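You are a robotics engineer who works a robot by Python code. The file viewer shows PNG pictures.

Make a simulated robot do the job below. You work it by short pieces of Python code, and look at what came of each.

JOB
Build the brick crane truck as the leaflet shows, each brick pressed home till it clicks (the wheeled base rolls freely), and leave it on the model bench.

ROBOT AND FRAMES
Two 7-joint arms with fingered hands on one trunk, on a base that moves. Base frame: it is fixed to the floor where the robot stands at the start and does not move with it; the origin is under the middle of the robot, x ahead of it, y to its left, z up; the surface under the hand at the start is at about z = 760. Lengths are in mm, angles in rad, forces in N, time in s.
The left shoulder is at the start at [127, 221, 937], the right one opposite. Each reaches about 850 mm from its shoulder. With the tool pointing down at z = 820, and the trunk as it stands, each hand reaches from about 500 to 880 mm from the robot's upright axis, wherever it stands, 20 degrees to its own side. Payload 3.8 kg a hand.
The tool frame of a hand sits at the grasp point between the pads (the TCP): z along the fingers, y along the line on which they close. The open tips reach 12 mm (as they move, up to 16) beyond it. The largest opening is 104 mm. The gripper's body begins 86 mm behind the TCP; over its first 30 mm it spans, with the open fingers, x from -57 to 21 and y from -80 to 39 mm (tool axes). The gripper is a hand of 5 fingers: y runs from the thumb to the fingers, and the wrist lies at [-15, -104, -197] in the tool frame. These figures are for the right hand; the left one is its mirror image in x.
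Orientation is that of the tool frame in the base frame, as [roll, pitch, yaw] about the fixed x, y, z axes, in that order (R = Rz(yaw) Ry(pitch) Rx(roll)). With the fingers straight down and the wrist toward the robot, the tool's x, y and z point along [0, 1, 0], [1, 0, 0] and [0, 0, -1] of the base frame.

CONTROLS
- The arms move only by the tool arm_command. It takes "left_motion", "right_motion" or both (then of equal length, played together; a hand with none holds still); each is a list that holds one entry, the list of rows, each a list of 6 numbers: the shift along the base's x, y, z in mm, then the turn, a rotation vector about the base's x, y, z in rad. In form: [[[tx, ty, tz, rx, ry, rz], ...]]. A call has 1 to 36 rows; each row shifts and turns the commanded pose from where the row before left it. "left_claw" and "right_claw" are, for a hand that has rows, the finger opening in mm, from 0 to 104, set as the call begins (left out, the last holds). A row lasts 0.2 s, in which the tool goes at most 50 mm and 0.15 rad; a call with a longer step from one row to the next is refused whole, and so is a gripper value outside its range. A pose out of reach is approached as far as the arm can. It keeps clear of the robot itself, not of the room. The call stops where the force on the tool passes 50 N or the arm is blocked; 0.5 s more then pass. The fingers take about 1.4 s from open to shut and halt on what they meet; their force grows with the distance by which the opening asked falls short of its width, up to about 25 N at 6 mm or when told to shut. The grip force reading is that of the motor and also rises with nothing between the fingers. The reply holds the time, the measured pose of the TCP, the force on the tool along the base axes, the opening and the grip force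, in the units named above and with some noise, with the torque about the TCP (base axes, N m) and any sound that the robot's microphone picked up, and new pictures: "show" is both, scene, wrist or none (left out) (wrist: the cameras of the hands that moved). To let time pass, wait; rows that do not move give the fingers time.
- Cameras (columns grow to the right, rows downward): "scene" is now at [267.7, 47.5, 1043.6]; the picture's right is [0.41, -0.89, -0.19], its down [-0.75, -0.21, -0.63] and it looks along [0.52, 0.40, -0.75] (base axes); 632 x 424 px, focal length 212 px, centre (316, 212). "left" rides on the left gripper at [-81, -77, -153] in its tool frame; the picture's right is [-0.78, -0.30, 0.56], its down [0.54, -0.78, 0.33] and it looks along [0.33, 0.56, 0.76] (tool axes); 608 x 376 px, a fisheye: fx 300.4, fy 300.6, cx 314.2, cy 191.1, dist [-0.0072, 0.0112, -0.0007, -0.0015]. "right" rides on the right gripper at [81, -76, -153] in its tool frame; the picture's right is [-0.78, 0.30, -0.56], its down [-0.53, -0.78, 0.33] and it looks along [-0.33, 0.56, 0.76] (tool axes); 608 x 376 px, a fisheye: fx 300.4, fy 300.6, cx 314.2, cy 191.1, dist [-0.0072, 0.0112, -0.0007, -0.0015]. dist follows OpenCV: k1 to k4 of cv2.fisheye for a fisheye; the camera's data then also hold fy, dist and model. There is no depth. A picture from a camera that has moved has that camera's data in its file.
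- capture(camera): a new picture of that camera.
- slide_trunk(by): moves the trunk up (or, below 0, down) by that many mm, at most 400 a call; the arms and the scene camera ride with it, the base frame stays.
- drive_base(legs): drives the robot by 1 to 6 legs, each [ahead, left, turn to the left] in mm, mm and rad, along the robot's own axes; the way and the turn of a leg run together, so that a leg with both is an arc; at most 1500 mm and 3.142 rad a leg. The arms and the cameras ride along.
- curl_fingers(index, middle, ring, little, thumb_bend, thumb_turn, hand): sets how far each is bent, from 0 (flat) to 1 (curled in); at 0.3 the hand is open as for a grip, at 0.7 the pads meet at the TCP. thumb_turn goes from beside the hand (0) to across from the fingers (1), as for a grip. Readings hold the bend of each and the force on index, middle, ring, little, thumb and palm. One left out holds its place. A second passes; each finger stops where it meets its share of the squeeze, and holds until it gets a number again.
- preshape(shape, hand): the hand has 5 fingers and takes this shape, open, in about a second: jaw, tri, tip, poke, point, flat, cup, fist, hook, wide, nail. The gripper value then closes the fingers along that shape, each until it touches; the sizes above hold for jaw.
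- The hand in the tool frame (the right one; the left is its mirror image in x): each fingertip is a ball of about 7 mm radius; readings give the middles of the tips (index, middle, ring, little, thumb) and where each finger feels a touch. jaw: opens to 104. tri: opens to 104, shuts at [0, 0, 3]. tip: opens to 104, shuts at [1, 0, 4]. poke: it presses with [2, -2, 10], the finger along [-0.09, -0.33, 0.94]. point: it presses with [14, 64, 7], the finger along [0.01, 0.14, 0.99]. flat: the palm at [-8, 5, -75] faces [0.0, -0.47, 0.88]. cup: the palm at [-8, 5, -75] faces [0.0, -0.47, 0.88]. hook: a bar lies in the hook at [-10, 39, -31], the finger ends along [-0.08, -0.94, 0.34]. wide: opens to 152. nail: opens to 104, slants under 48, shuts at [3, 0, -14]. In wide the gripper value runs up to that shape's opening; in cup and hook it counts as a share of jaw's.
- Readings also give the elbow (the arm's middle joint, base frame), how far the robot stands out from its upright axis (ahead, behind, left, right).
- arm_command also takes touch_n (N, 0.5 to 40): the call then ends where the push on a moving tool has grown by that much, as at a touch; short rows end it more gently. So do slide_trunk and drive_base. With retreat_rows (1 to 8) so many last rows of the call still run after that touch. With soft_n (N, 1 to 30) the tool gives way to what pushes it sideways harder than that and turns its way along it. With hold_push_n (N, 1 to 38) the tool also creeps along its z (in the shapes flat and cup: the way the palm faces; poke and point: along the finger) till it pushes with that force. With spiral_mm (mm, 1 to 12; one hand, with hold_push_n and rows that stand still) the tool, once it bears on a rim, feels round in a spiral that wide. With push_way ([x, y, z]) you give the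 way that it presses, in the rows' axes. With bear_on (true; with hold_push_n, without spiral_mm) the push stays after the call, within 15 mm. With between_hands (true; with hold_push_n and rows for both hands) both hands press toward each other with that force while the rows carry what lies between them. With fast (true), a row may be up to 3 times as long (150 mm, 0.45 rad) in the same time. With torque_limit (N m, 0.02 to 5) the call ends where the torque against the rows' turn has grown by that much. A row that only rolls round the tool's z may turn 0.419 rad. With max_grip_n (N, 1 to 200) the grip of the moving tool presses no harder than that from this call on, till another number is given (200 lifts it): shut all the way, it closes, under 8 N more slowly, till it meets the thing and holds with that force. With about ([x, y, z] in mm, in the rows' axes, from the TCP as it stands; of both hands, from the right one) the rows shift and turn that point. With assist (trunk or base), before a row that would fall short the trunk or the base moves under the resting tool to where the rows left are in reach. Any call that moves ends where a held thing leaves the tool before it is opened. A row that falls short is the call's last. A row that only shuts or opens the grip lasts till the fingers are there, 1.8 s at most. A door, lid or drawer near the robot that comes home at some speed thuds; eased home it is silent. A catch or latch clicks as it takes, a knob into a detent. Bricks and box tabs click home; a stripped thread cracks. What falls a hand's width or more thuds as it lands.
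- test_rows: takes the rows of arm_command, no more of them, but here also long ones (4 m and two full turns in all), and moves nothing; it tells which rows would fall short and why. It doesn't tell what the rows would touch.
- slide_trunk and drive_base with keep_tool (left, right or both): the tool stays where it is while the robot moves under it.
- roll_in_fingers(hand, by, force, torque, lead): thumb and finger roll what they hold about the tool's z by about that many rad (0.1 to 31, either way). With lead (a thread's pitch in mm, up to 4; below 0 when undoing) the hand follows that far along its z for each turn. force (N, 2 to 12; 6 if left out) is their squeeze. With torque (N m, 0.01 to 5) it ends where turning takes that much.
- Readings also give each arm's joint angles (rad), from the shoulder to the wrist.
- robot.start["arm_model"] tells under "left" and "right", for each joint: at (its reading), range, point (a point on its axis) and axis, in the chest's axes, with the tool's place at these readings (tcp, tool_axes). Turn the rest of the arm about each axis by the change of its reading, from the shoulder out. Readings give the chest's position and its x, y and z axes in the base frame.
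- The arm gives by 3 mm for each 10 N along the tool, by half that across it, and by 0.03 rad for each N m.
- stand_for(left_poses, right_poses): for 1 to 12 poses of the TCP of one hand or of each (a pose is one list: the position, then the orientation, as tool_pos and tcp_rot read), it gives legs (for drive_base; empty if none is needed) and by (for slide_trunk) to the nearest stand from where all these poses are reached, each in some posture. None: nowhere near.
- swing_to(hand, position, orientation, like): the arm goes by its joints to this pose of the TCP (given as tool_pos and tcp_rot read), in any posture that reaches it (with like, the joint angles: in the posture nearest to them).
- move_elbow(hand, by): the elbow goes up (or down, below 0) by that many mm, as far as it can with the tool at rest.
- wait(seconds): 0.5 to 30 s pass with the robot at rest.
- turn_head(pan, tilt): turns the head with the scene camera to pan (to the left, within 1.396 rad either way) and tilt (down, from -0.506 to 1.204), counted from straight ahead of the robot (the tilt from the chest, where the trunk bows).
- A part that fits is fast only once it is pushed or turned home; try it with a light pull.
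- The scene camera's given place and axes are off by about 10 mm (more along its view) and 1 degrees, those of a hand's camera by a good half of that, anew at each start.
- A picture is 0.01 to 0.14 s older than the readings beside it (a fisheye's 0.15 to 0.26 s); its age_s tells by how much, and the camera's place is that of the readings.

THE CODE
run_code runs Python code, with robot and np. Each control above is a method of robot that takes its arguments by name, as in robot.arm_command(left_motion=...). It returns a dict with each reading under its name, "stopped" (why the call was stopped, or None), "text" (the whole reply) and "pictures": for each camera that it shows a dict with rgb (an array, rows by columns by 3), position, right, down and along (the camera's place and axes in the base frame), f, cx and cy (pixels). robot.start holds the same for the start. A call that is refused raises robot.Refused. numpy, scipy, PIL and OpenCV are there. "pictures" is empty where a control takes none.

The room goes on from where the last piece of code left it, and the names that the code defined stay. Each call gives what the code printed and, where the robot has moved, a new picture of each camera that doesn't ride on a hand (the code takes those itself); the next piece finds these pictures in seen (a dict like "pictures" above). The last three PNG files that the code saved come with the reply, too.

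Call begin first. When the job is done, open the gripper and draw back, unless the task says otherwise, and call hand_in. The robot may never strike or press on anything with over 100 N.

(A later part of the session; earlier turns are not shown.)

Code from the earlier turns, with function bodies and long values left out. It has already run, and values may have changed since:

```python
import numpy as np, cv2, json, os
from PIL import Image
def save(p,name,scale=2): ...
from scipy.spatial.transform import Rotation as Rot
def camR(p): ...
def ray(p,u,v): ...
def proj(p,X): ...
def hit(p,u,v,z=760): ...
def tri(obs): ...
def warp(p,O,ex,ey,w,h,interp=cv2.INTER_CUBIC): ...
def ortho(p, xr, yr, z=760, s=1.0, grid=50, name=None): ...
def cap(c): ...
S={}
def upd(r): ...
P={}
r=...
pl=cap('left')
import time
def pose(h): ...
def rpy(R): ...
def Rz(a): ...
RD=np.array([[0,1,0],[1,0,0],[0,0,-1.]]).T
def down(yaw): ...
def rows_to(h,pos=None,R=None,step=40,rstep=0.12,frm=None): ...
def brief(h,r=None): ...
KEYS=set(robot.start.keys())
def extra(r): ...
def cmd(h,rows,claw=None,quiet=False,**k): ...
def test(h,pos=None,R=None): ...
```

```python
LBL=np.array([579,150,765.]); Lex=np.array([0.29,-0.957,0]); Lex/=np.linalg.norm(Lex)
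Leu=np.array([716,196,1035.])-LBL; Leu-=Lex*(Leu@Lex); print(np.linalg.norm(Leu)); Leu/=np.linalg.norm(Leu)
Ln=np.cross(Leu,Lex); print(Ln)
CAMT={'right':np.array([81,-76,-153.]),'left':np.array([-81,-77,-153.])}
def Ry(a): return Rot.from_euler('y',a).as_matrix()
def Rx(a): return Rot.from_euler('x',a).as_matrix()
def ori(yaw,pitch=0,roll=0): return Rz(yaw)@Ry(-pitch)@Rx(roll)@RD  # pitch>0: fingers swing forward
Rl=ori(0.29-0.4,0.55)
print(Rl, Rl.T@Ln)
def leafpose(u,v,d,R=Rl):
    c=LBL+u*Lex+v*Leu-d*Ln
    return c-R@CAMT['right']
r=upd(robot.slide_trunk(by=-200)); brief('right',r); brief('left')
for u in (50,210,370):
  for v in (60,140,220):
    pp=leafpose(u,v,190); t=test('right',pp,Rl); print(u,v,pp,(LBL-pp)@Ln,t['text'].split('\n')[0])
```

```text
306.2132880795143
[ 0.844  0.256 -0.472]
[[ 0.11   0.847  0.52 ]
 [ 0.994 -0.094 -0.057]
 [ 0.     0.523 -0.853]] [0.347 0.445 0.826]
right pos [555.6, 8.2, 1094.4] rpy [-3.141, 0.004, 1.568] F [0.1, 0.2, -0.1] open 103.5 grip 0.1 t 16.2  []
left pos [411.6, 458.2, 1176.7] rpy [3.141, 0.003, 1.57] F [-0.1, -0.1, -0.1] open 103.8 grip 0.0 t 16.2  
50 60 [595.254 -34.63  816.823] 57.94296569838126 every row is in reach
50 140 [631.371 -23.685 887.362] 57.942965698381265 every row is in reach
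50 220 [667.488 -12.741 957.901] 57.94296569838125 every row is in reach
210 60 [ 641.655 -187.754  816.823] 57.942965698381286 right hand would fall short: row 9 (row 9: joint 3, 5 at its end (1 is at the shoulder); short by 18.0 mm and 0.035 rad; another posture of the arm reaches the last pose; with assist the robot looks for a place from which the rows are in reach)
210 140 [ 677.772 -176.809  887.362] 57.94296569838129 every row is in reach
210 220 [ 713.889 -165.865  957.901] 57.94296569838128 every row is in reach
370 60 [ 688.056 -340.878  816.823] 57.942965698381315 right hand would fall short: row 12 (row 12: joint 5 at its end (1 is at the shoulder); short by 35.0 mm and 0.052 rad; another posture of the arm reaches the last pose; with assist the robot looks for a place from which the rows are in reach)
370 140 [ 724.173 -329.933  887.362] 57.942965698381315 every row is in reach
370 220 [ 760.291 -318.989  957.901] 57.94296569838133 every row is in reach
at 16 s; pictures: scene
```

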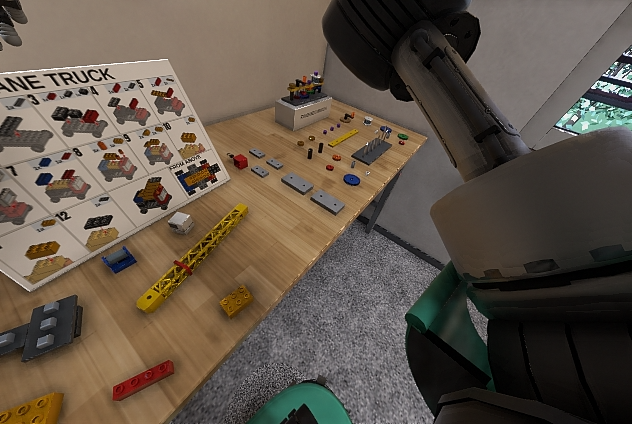

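```python
def go(h,pos=None,R=None,claw=None,step=40,rstep=0.12,quiet=False,chk=True,**k):
    rows=rows_to(h,pos,R,step,rstep)
    if chk:
        t=robot.test_rows(**{h+'_motion':[rows[:36]]})['text'].split('\n')[0]
        if not t.startswith('every'):
            raise RuntimeError(t)
    while rows:
        r=cmd(h,rows[:36],claw,quiet=quiet or len(rows)>36,**k); rows=rows[36:]
        if r['stopped']: break
    return r
def capS(h):
    robot.wait(seconds=0.5) if False else time.sleep(0.3)
    return cap(h)
upd(robot.preshape(shape='fist',hand='right'))
go('right',leafpose(120,220,200),Rl)
p=capS('right'); P['L0']=p; save(p,'a.png')
def leafimg(p,u0,u1,v0,v1,s=4):
    return warp(p,LBL+u0*Lex+v1*Leu,Lex/s,-Leu/s,int((u1-u0)*s),int((v1-v0)*s))
Image.fromarray(leafimg(p,0,320,100,310,4)).save('b.png')
```

```text
right pos [678.4, -80.0, 962.1] rpy [2.589, -0.002, 1.467] F [0.0, 0.7, -0.5] open 0.0 grip 0.0 t 19.4  ["right joints allow a turn about the tool's z of: [5.585, -1.047]"]
at 19 s; pictures: scene, a.png, b.png
```

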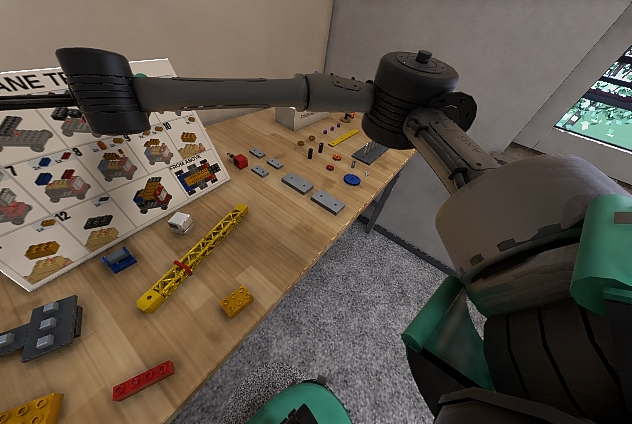

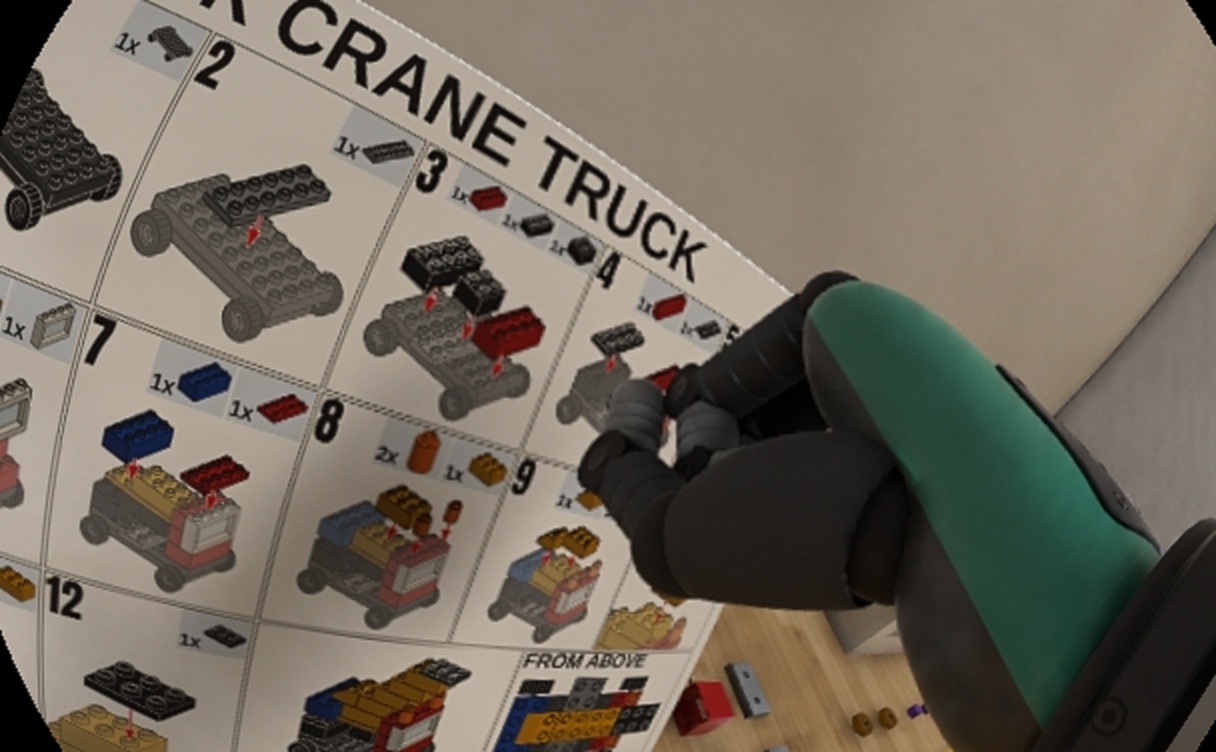

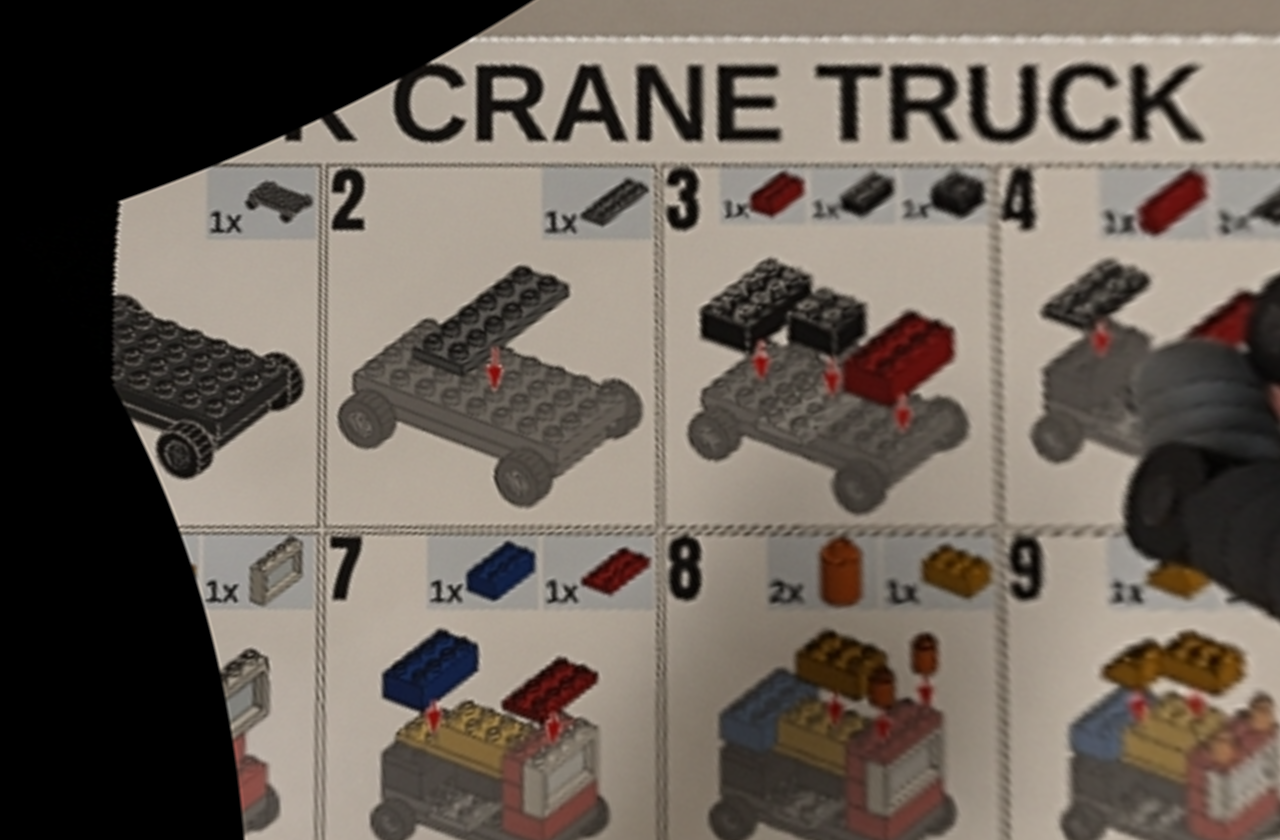

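```python
print(S['right_fingertips'])
PL={}
def shootpanel(k,d=170,du=-8,dv=8,R=Rl):
    i=(k-1)%5; j=(k-1)//5
    u=42+84*i; v=226-91*j
    pp=leafpose(u+du,v+dv,d,R); pp[2]=max(pp[2],812)
    go('right',pp,R,quiet=True)
    time.sleep(0.3)
    PL[k]=[cap('right') for _ in range(4)]
def panelimg(k,s=8,m=3):
    i=(k-1)%5; j=(k-1)//5
    u=42+84*i; v=226-91*j
    p=dict(PL[k][0]); p['rgb']=np.mean([q['rgb'] for q in PL[k]],0).astype(np.float32)
    im=leafimg(p,u-42-m,u+42+m,v-46-m,v+46+m,s)
    bl=cv2.GaussianBlur(im,(0,0),s*0.55); im=im+0.9*(im-bl)
    im=np.clip(im/np.percentile(im,90),0,1.1)/1.1
    return (255*im**0.7).astype(np.uint8)
for k in (1,2,3,4,5,10,9,8,7,6): shootpanel(k)
brief('right')
Image.fromarray(np.hstack([panelimg(1),panelimg(2)])).save('a.png')
Image.fromarray(np.hstack([panelimg(3),panelimg(4)])).save('b.png')
Image.fromarray(np.hstack([panelimg(5),panelimg(6)])).save('c.png')
```

```text
[[4.6, -6.6, -57.1], [-9.3, -6.8, -57.0], [-24.3, -10.9, -62.2], [-37.0, -10.0, -67.3], [19.8, 17.7, -20.1]]
right pos [644.7, -3.8, 878.2] rpy [2.592, 0.0, 1.454] F [0.5, 0.3, -0.1] open 0.0 grip 0.0 t 30.7
at 31 s; pictures: scene, a.png, b.png, c.png
```

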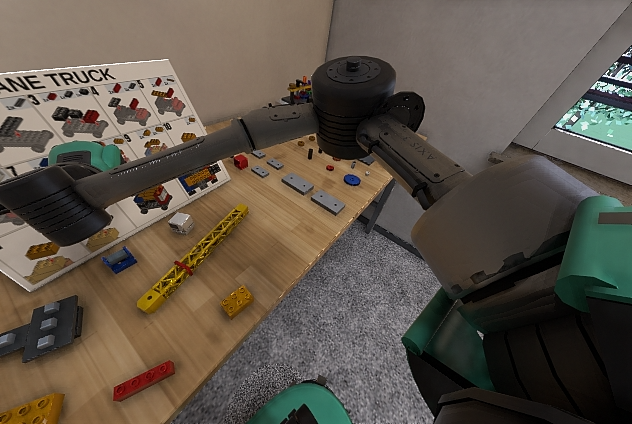

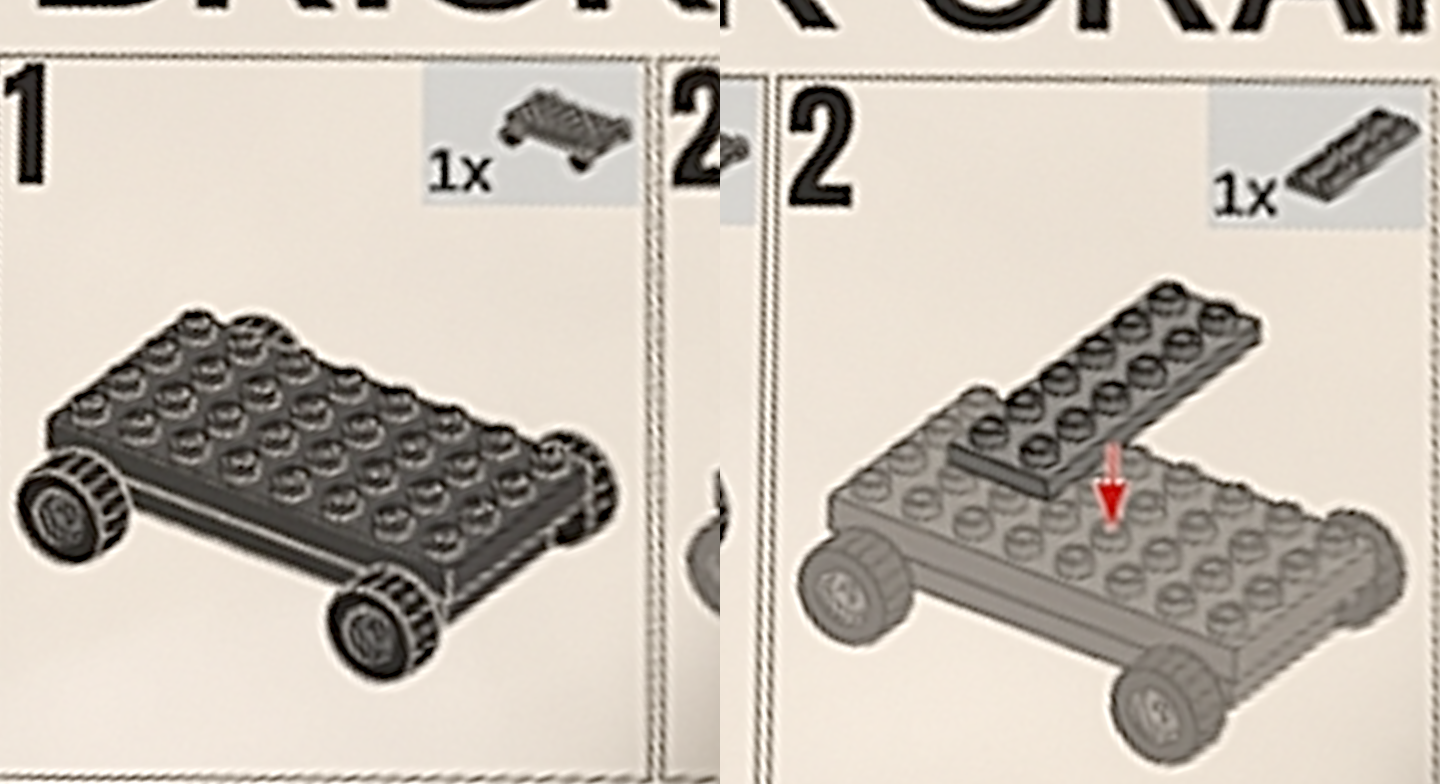

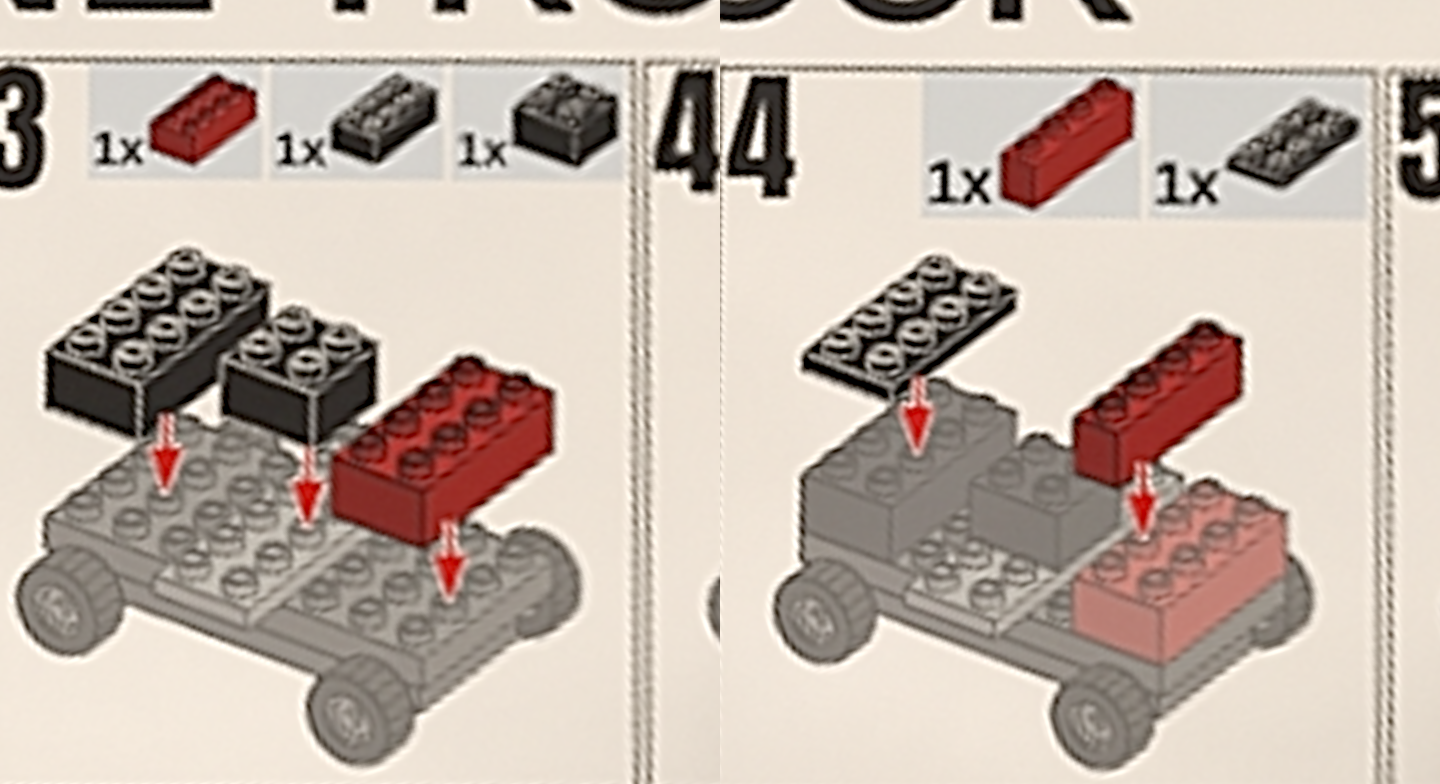

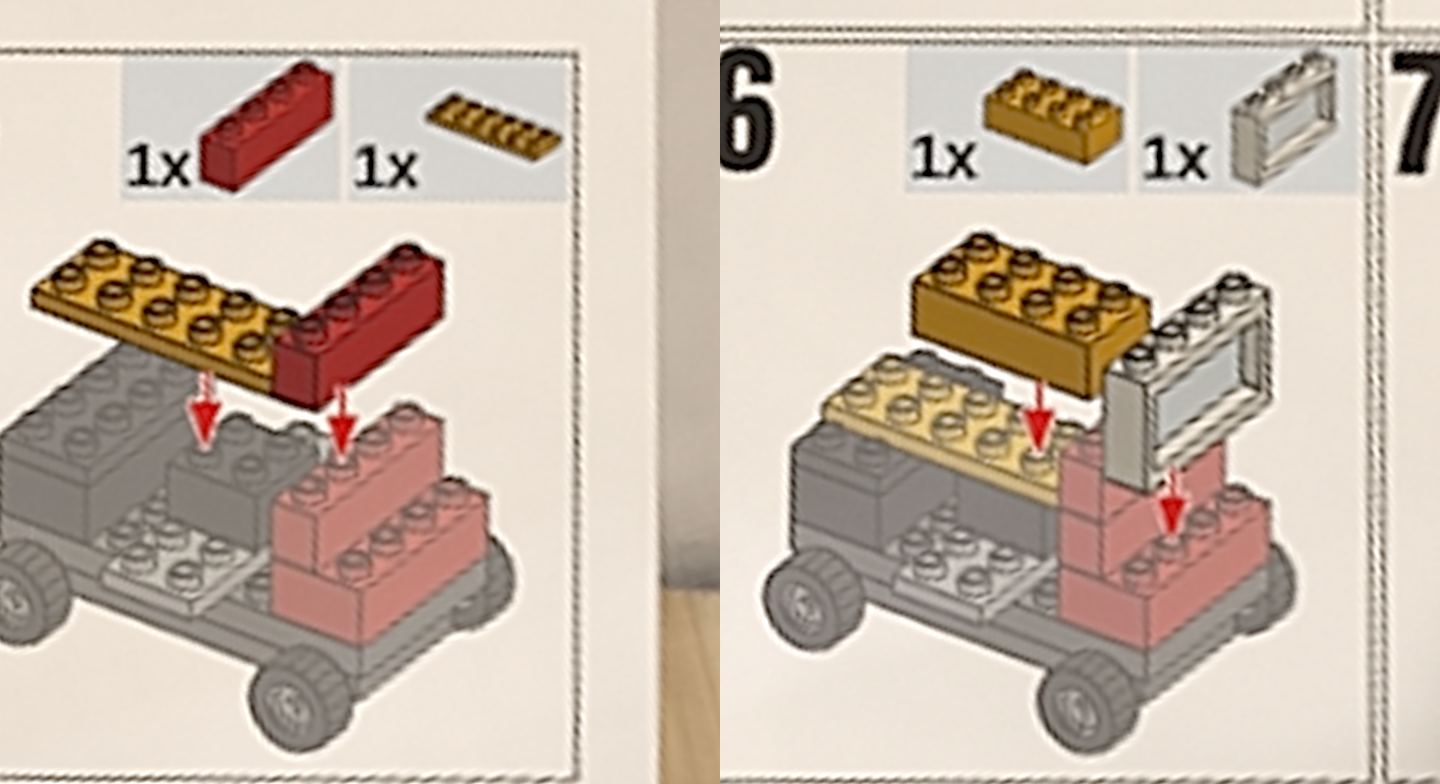

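```python
Image.fromarray(np.hstack([panelimg(7),panelimg(8)])).save('a.png')
Image.fromarray(np.hstack([panelimg(9),panelimg(10)])).save('b.png')
save(PL[7][0],'c.png')
Rl2=ori(0.29-0.35,0.55)
for k in (11,12,13,14,14.5):
    u=42+84*(k-11); pp=leafpose(u-8,80,170,Rl); print(k,pp,test('right',pp,Rl)['text'].split('\n')[0])
```

```text
11 [616.52  -11.467 825.023] every row is in reach
12 [640.88  -91.857 825.023] every row is in reach
13 [ 665.241 -172.247  825.023] every row is in reach
14 [ 689.602 -252.637  825.023] right hand would fall short: row 6, 7 (row 6: joint 3, 5 at its end (1 is at the shoulder); short by 25.0 mm and 0.017 rad; another posture of the arm reaches the last pose; with assist the robot looks for a place from which the rows are in reach)
14.5 [ 701.782 -292.832  825.023] right hand would fall short: row 6, 7, 8 (row 6: joint 3, 5 at its end (1 is at the shoulder); short by 14.0 mm and 0.017 rad; another posture of the arm reaches the last pose; with assist the robot looks for a place from which the rows are in reach)
at 31 s; pictures: scene, a.png, b.png, c.png
```

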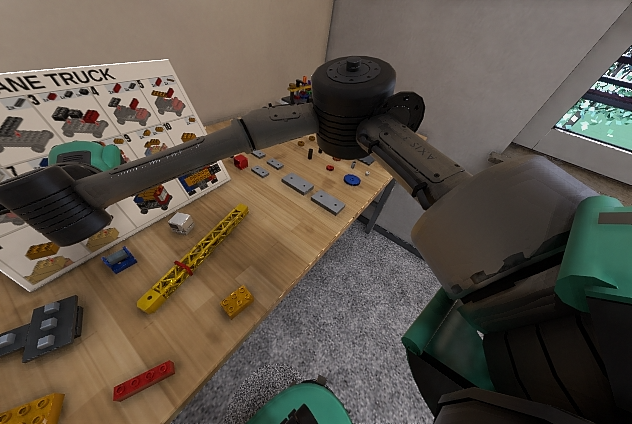

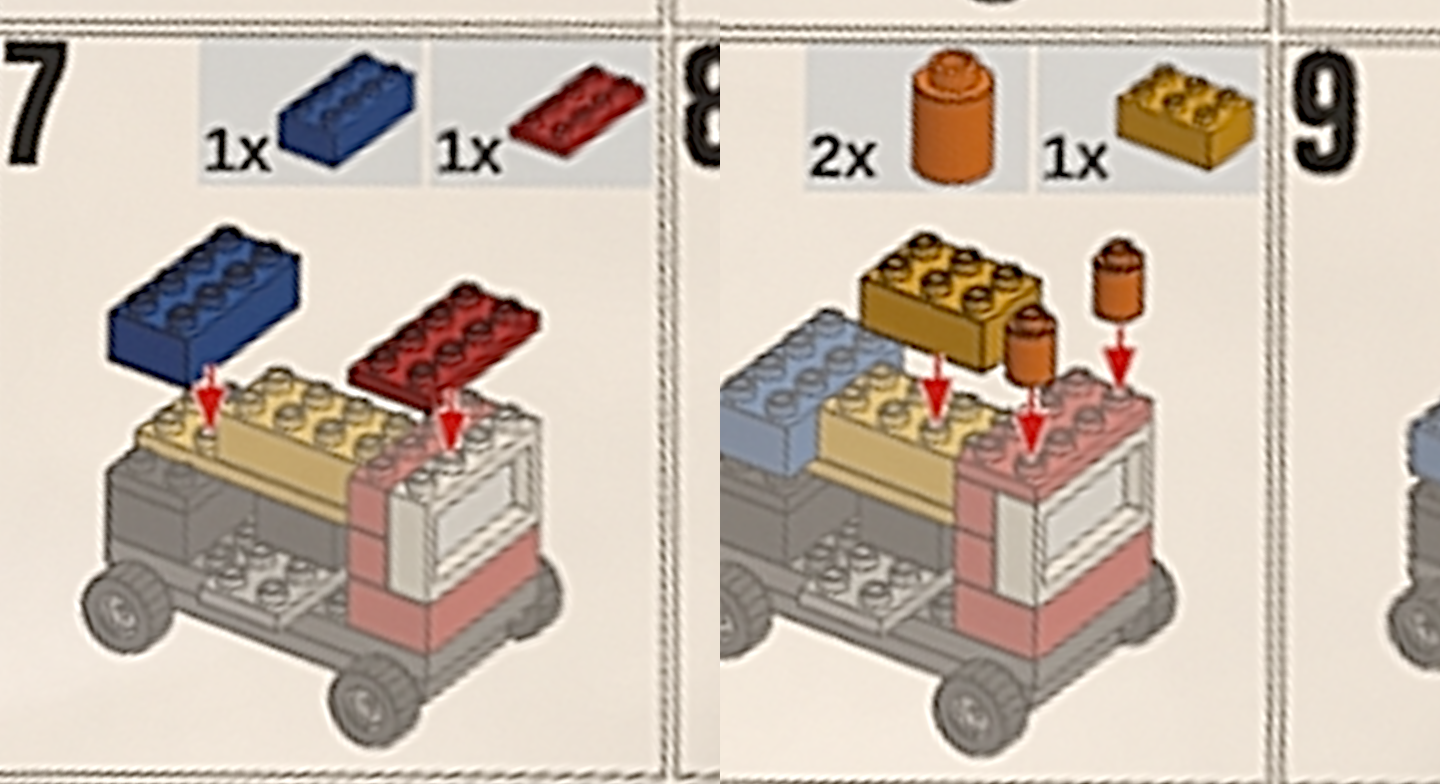

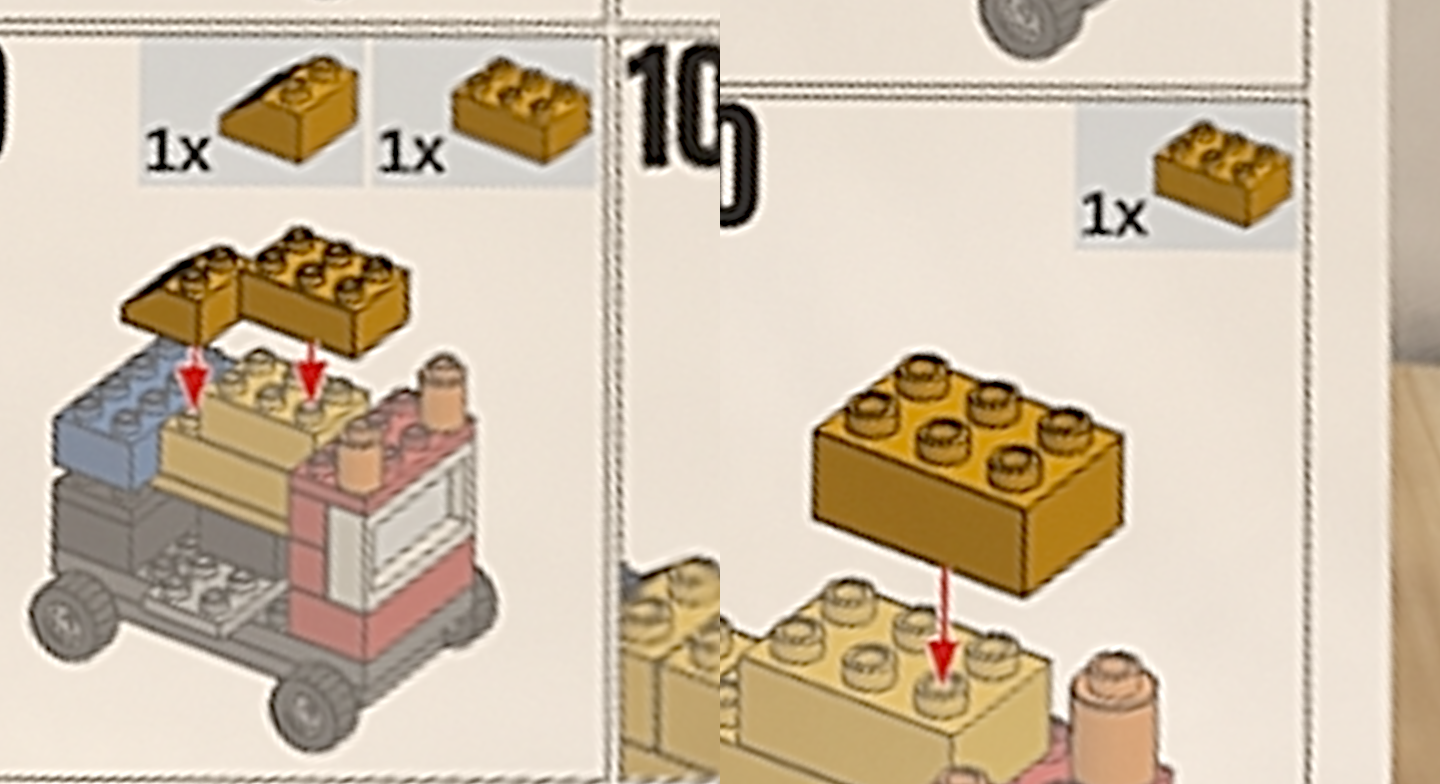

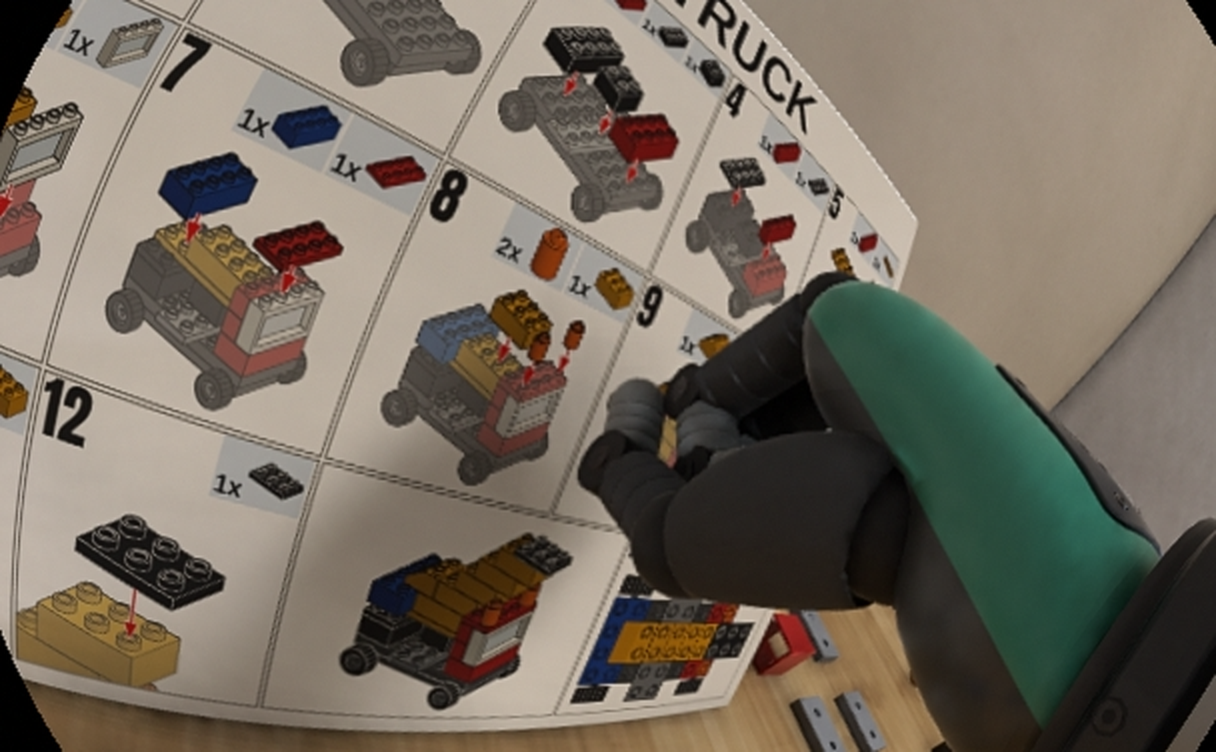

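```python
def shoot2(k,u,v,d=170):
    go('right',leafpose(u,v,d,Rl),Rl,quiet=True); time.sleep(0.3)
    PL[k]=[cap('right') for _ in range(4)]
shoot2(11,34,92); shoot2(12,118,92); shoot2(13,225,95)
for v in (95,105,115,125,135):
    t=test('right',leafpose(335,v,170),Rl)['text'].split('\n')[0]; print(v,t[:30])
    if t.startswith('every'): shoot2(14,335,v); break
def img2(k,u0,u1,v0,v1,s=8):
    p=dict(PL[k][0]); p['rgb']=np.mean([q['rgb'] for q in PL[k]],0).astype(np.float32)
    im=leafimg(p,u0,u1,v0,v1,s)
    bl=cv2.GaussianBlur(im,(0,0),s*0.55); im=im+0.9*(im-bl)
    im=np.clip(im/np.percentile(im,90),0,1.1)/1.1
    return (255*im**0.7).astype(np.uint8)
Image.fromarray(np.hstack([img2(11,-5,85,-10,92),img2(12,78,168,-10,92)])).save('a.png')
Image.fromarray(img2(13,165,290,-10,92)).save('b.png')
Image.fromarray(img2(14,280,420,-10,92)).save('c.png')
```

```text
95 right hand would fall short: r
105 right hand would fall short: r
115 right hand would fall short: r
125 right hand would fall short: r
135 right hand would fall short: r
Traceback (most recent call last):
  File "code10", line 17, in <module>
    Image.fromarray(img2(14,280,420,-10,92)).save('c.png')
                    ~~~~^^^^^^^^^^^^^^^^^^^
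  File "code10", line 10, in img2
    p=dict(PL[k][0]); p['rgb']=np.mean([q['rgb'] for q in PL[k]],0).astype(np.float32)
           ~~^^^
KeyError: 14
at 34 s; pictures: scene, a.png, b.png
```

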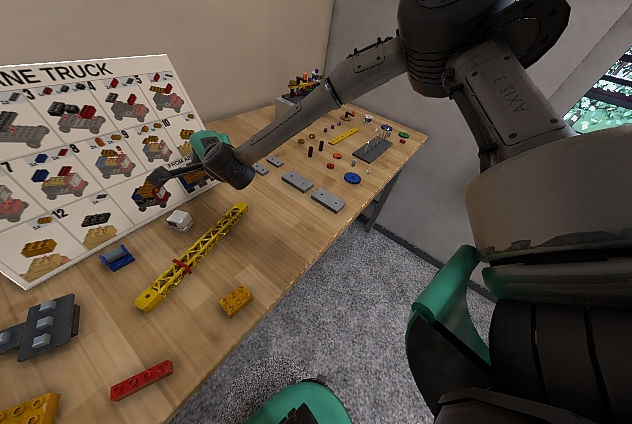

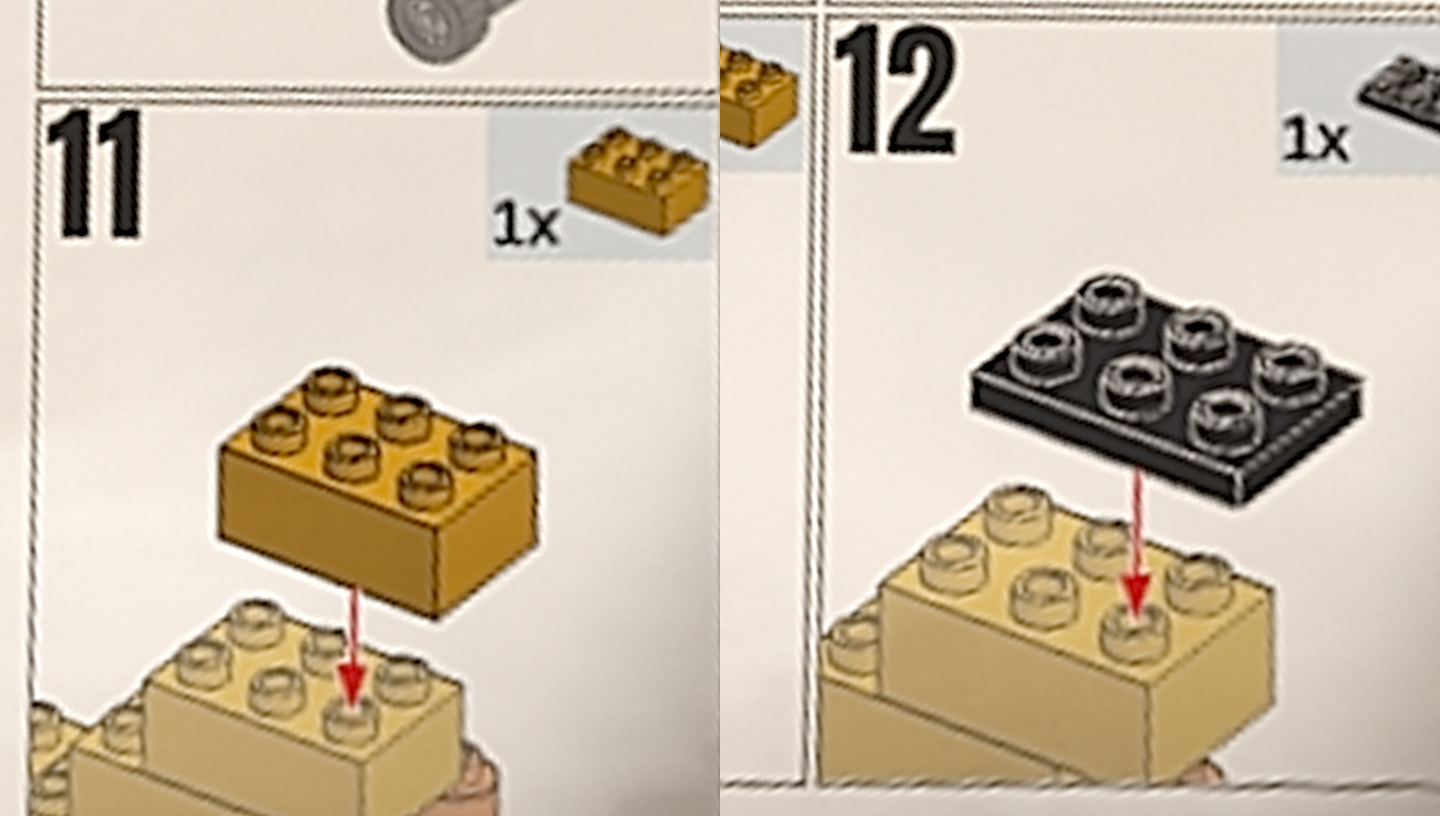

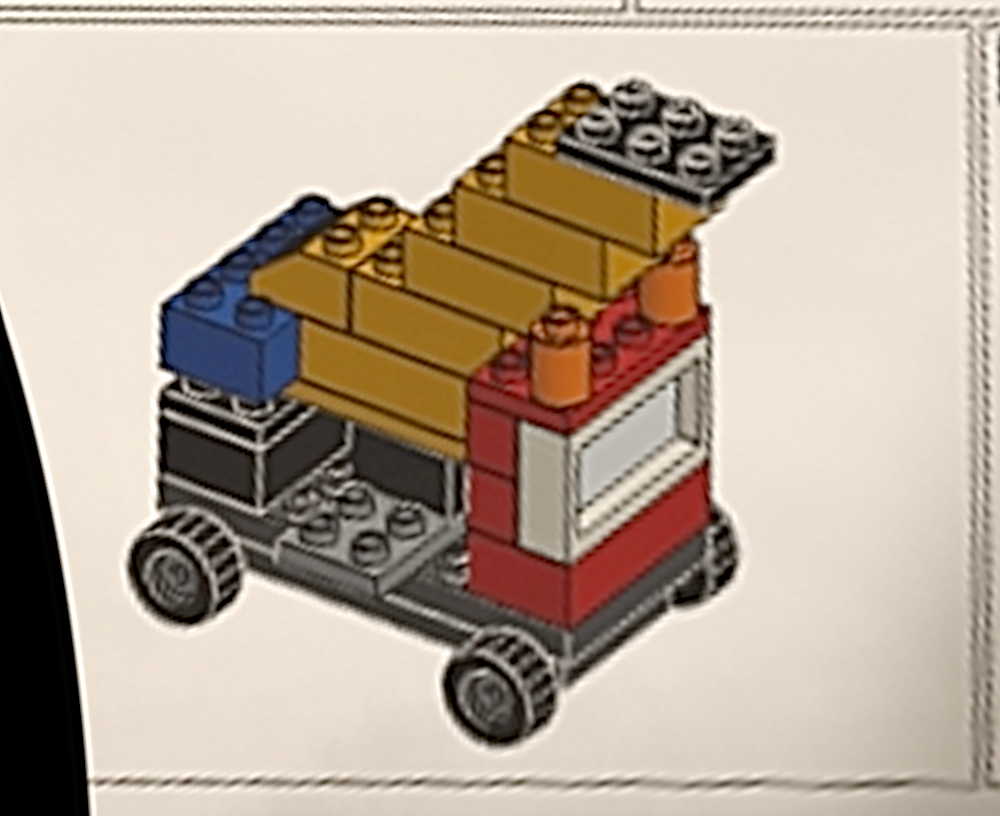

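```python
Image.fromarray(img2(10,285,425,0,100)).save('c.png')
print(S['right_joint angles'],S['right_elbow'],S['left_joint angles'],S['left_tool_pos'],S['trunk travel left (down, up)'])
```

```text
[2.347, 0.569, -2.566, 1.852, -2.852, 0.932, -0.927] [312.4, -365.4, 1165.2] [0.602, 1.78, 0.457, 1.665, 1.789, -1.707, 0.187] [412.6, 457.5, 1173.3] [-150.0, 306.0]
at 34 s; pictures: c.png
```

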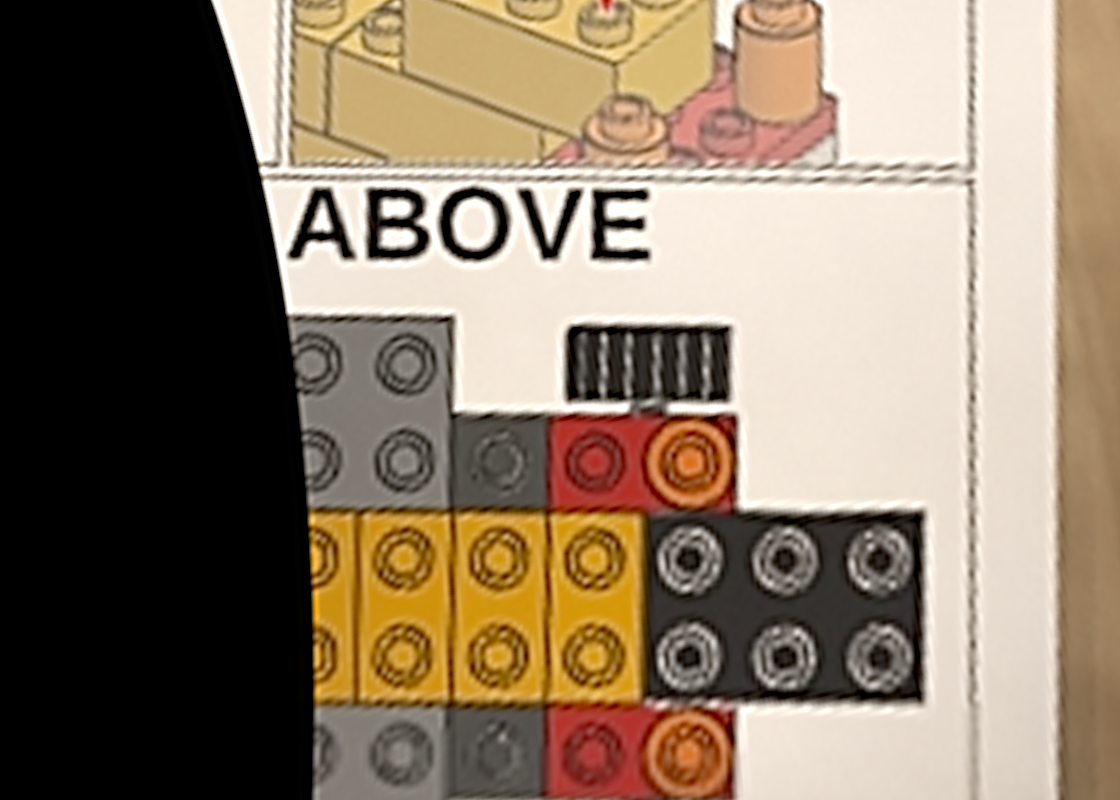

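```python
Image.fromarray(img2(9,270,425,-10,90,7)).save('b.png')
Image.fromarray(img2(13,270,425,-10,90,7)).save('c.png')
```

```text
at 34 s; pictures: b.png, c.png
```

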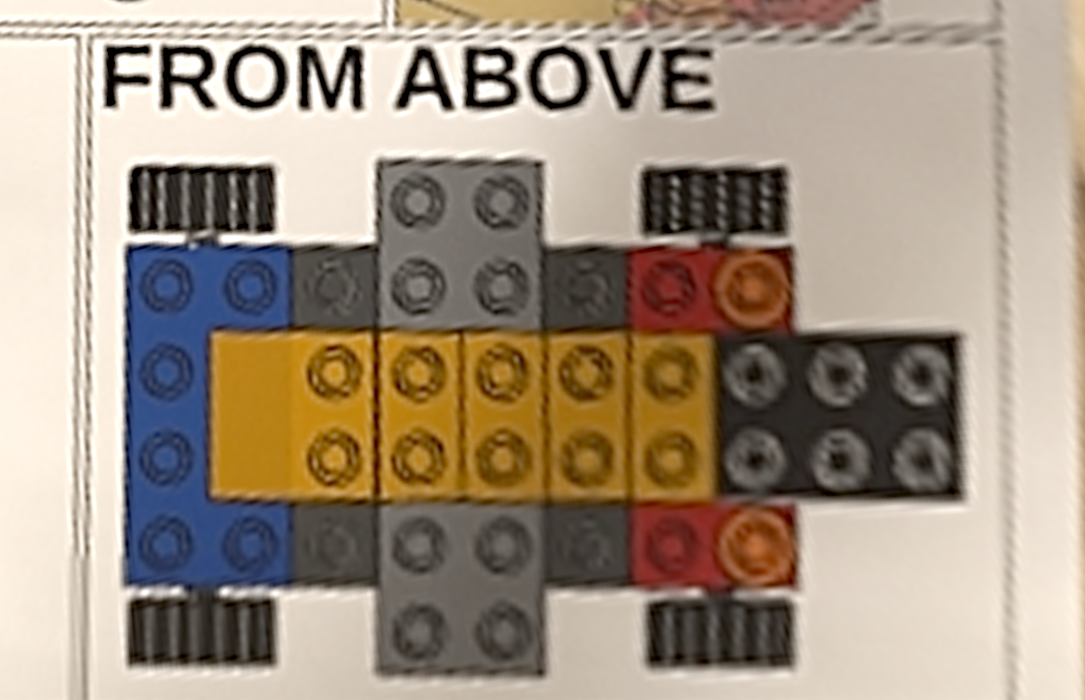

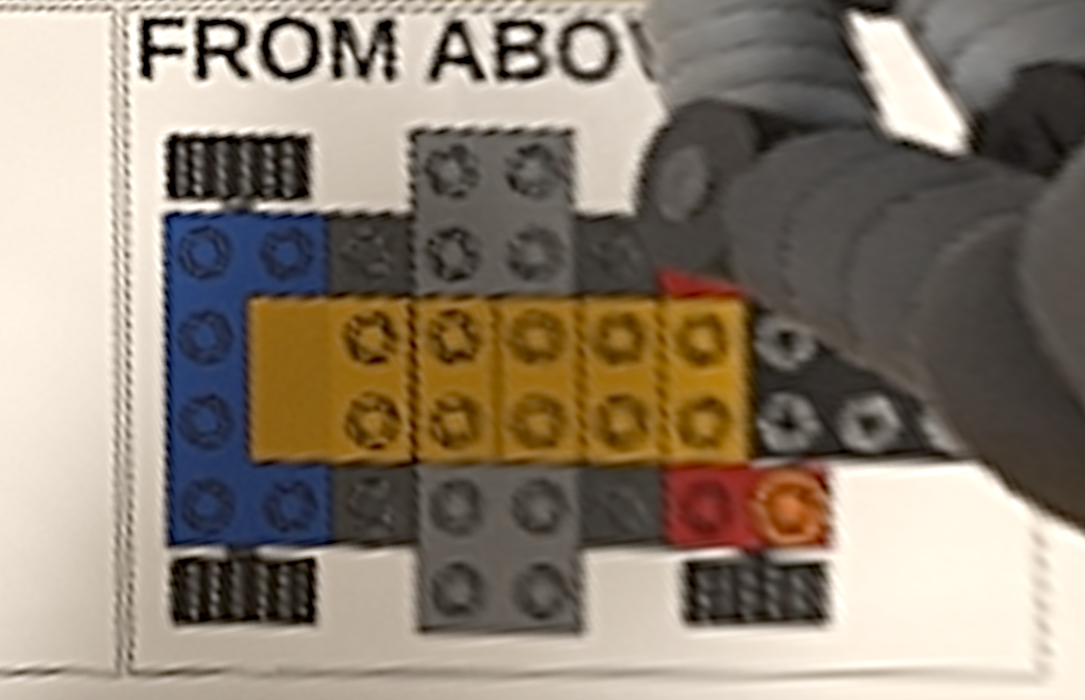

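```python
p,R=pose('right')
go('right',p-60*Ln+[0,0,60],None)
go('right',[520,-200,1080],down(0.2))
upd(robot.slide_trunk(by=300)); brief('right'); print(S['right_joint angles'],S['right_elbow'])
r=upd(robot.turn_head(pan=1.39,tilt=0.35)); save(r['pictures']['scene'],'a.png'); P['rl']=r['pictures']['scene']
r=upd(robot.turn_head(pan=-1.39,tilt=0.35)); save(r['pictures']['scene'],'b.png')
r=upd(robot.turn_head(pan=0.7,tilt=0.7))
```

```text
right pos [628.2, -207.4, 923.0] rpy [2.594, 0.003, 1.462] F [0.4, -0.2, -0.2] open 0.0 grip 0.0 t 36.1  ["right joints allow a turn about the tool's z of: [5.236, -0.698]"]
right pos [522.5, -201.4, 1084.2] rpy [3.137, -0.002, 1.769] F [-0.6, 0.1, 0.9] open 0.0 grip 0.0 t 37.7  ["right joints allow a turn about the tool's z of: [2.269, -0.349]"]
right pos [519.0, -199.7, 1381.1] rpy [-3.141, 0.0, 1.767] F [0.3, 1.1, -0.5] open 0.0 grip 0.0 t 42.0  
[1.817, 0.92, -1.307, 1.695, -1.721, 1.468, -2.559] [202.7, -436.5, 1438.4]
at 50 s; pictures: scene, a.png, b.png
```

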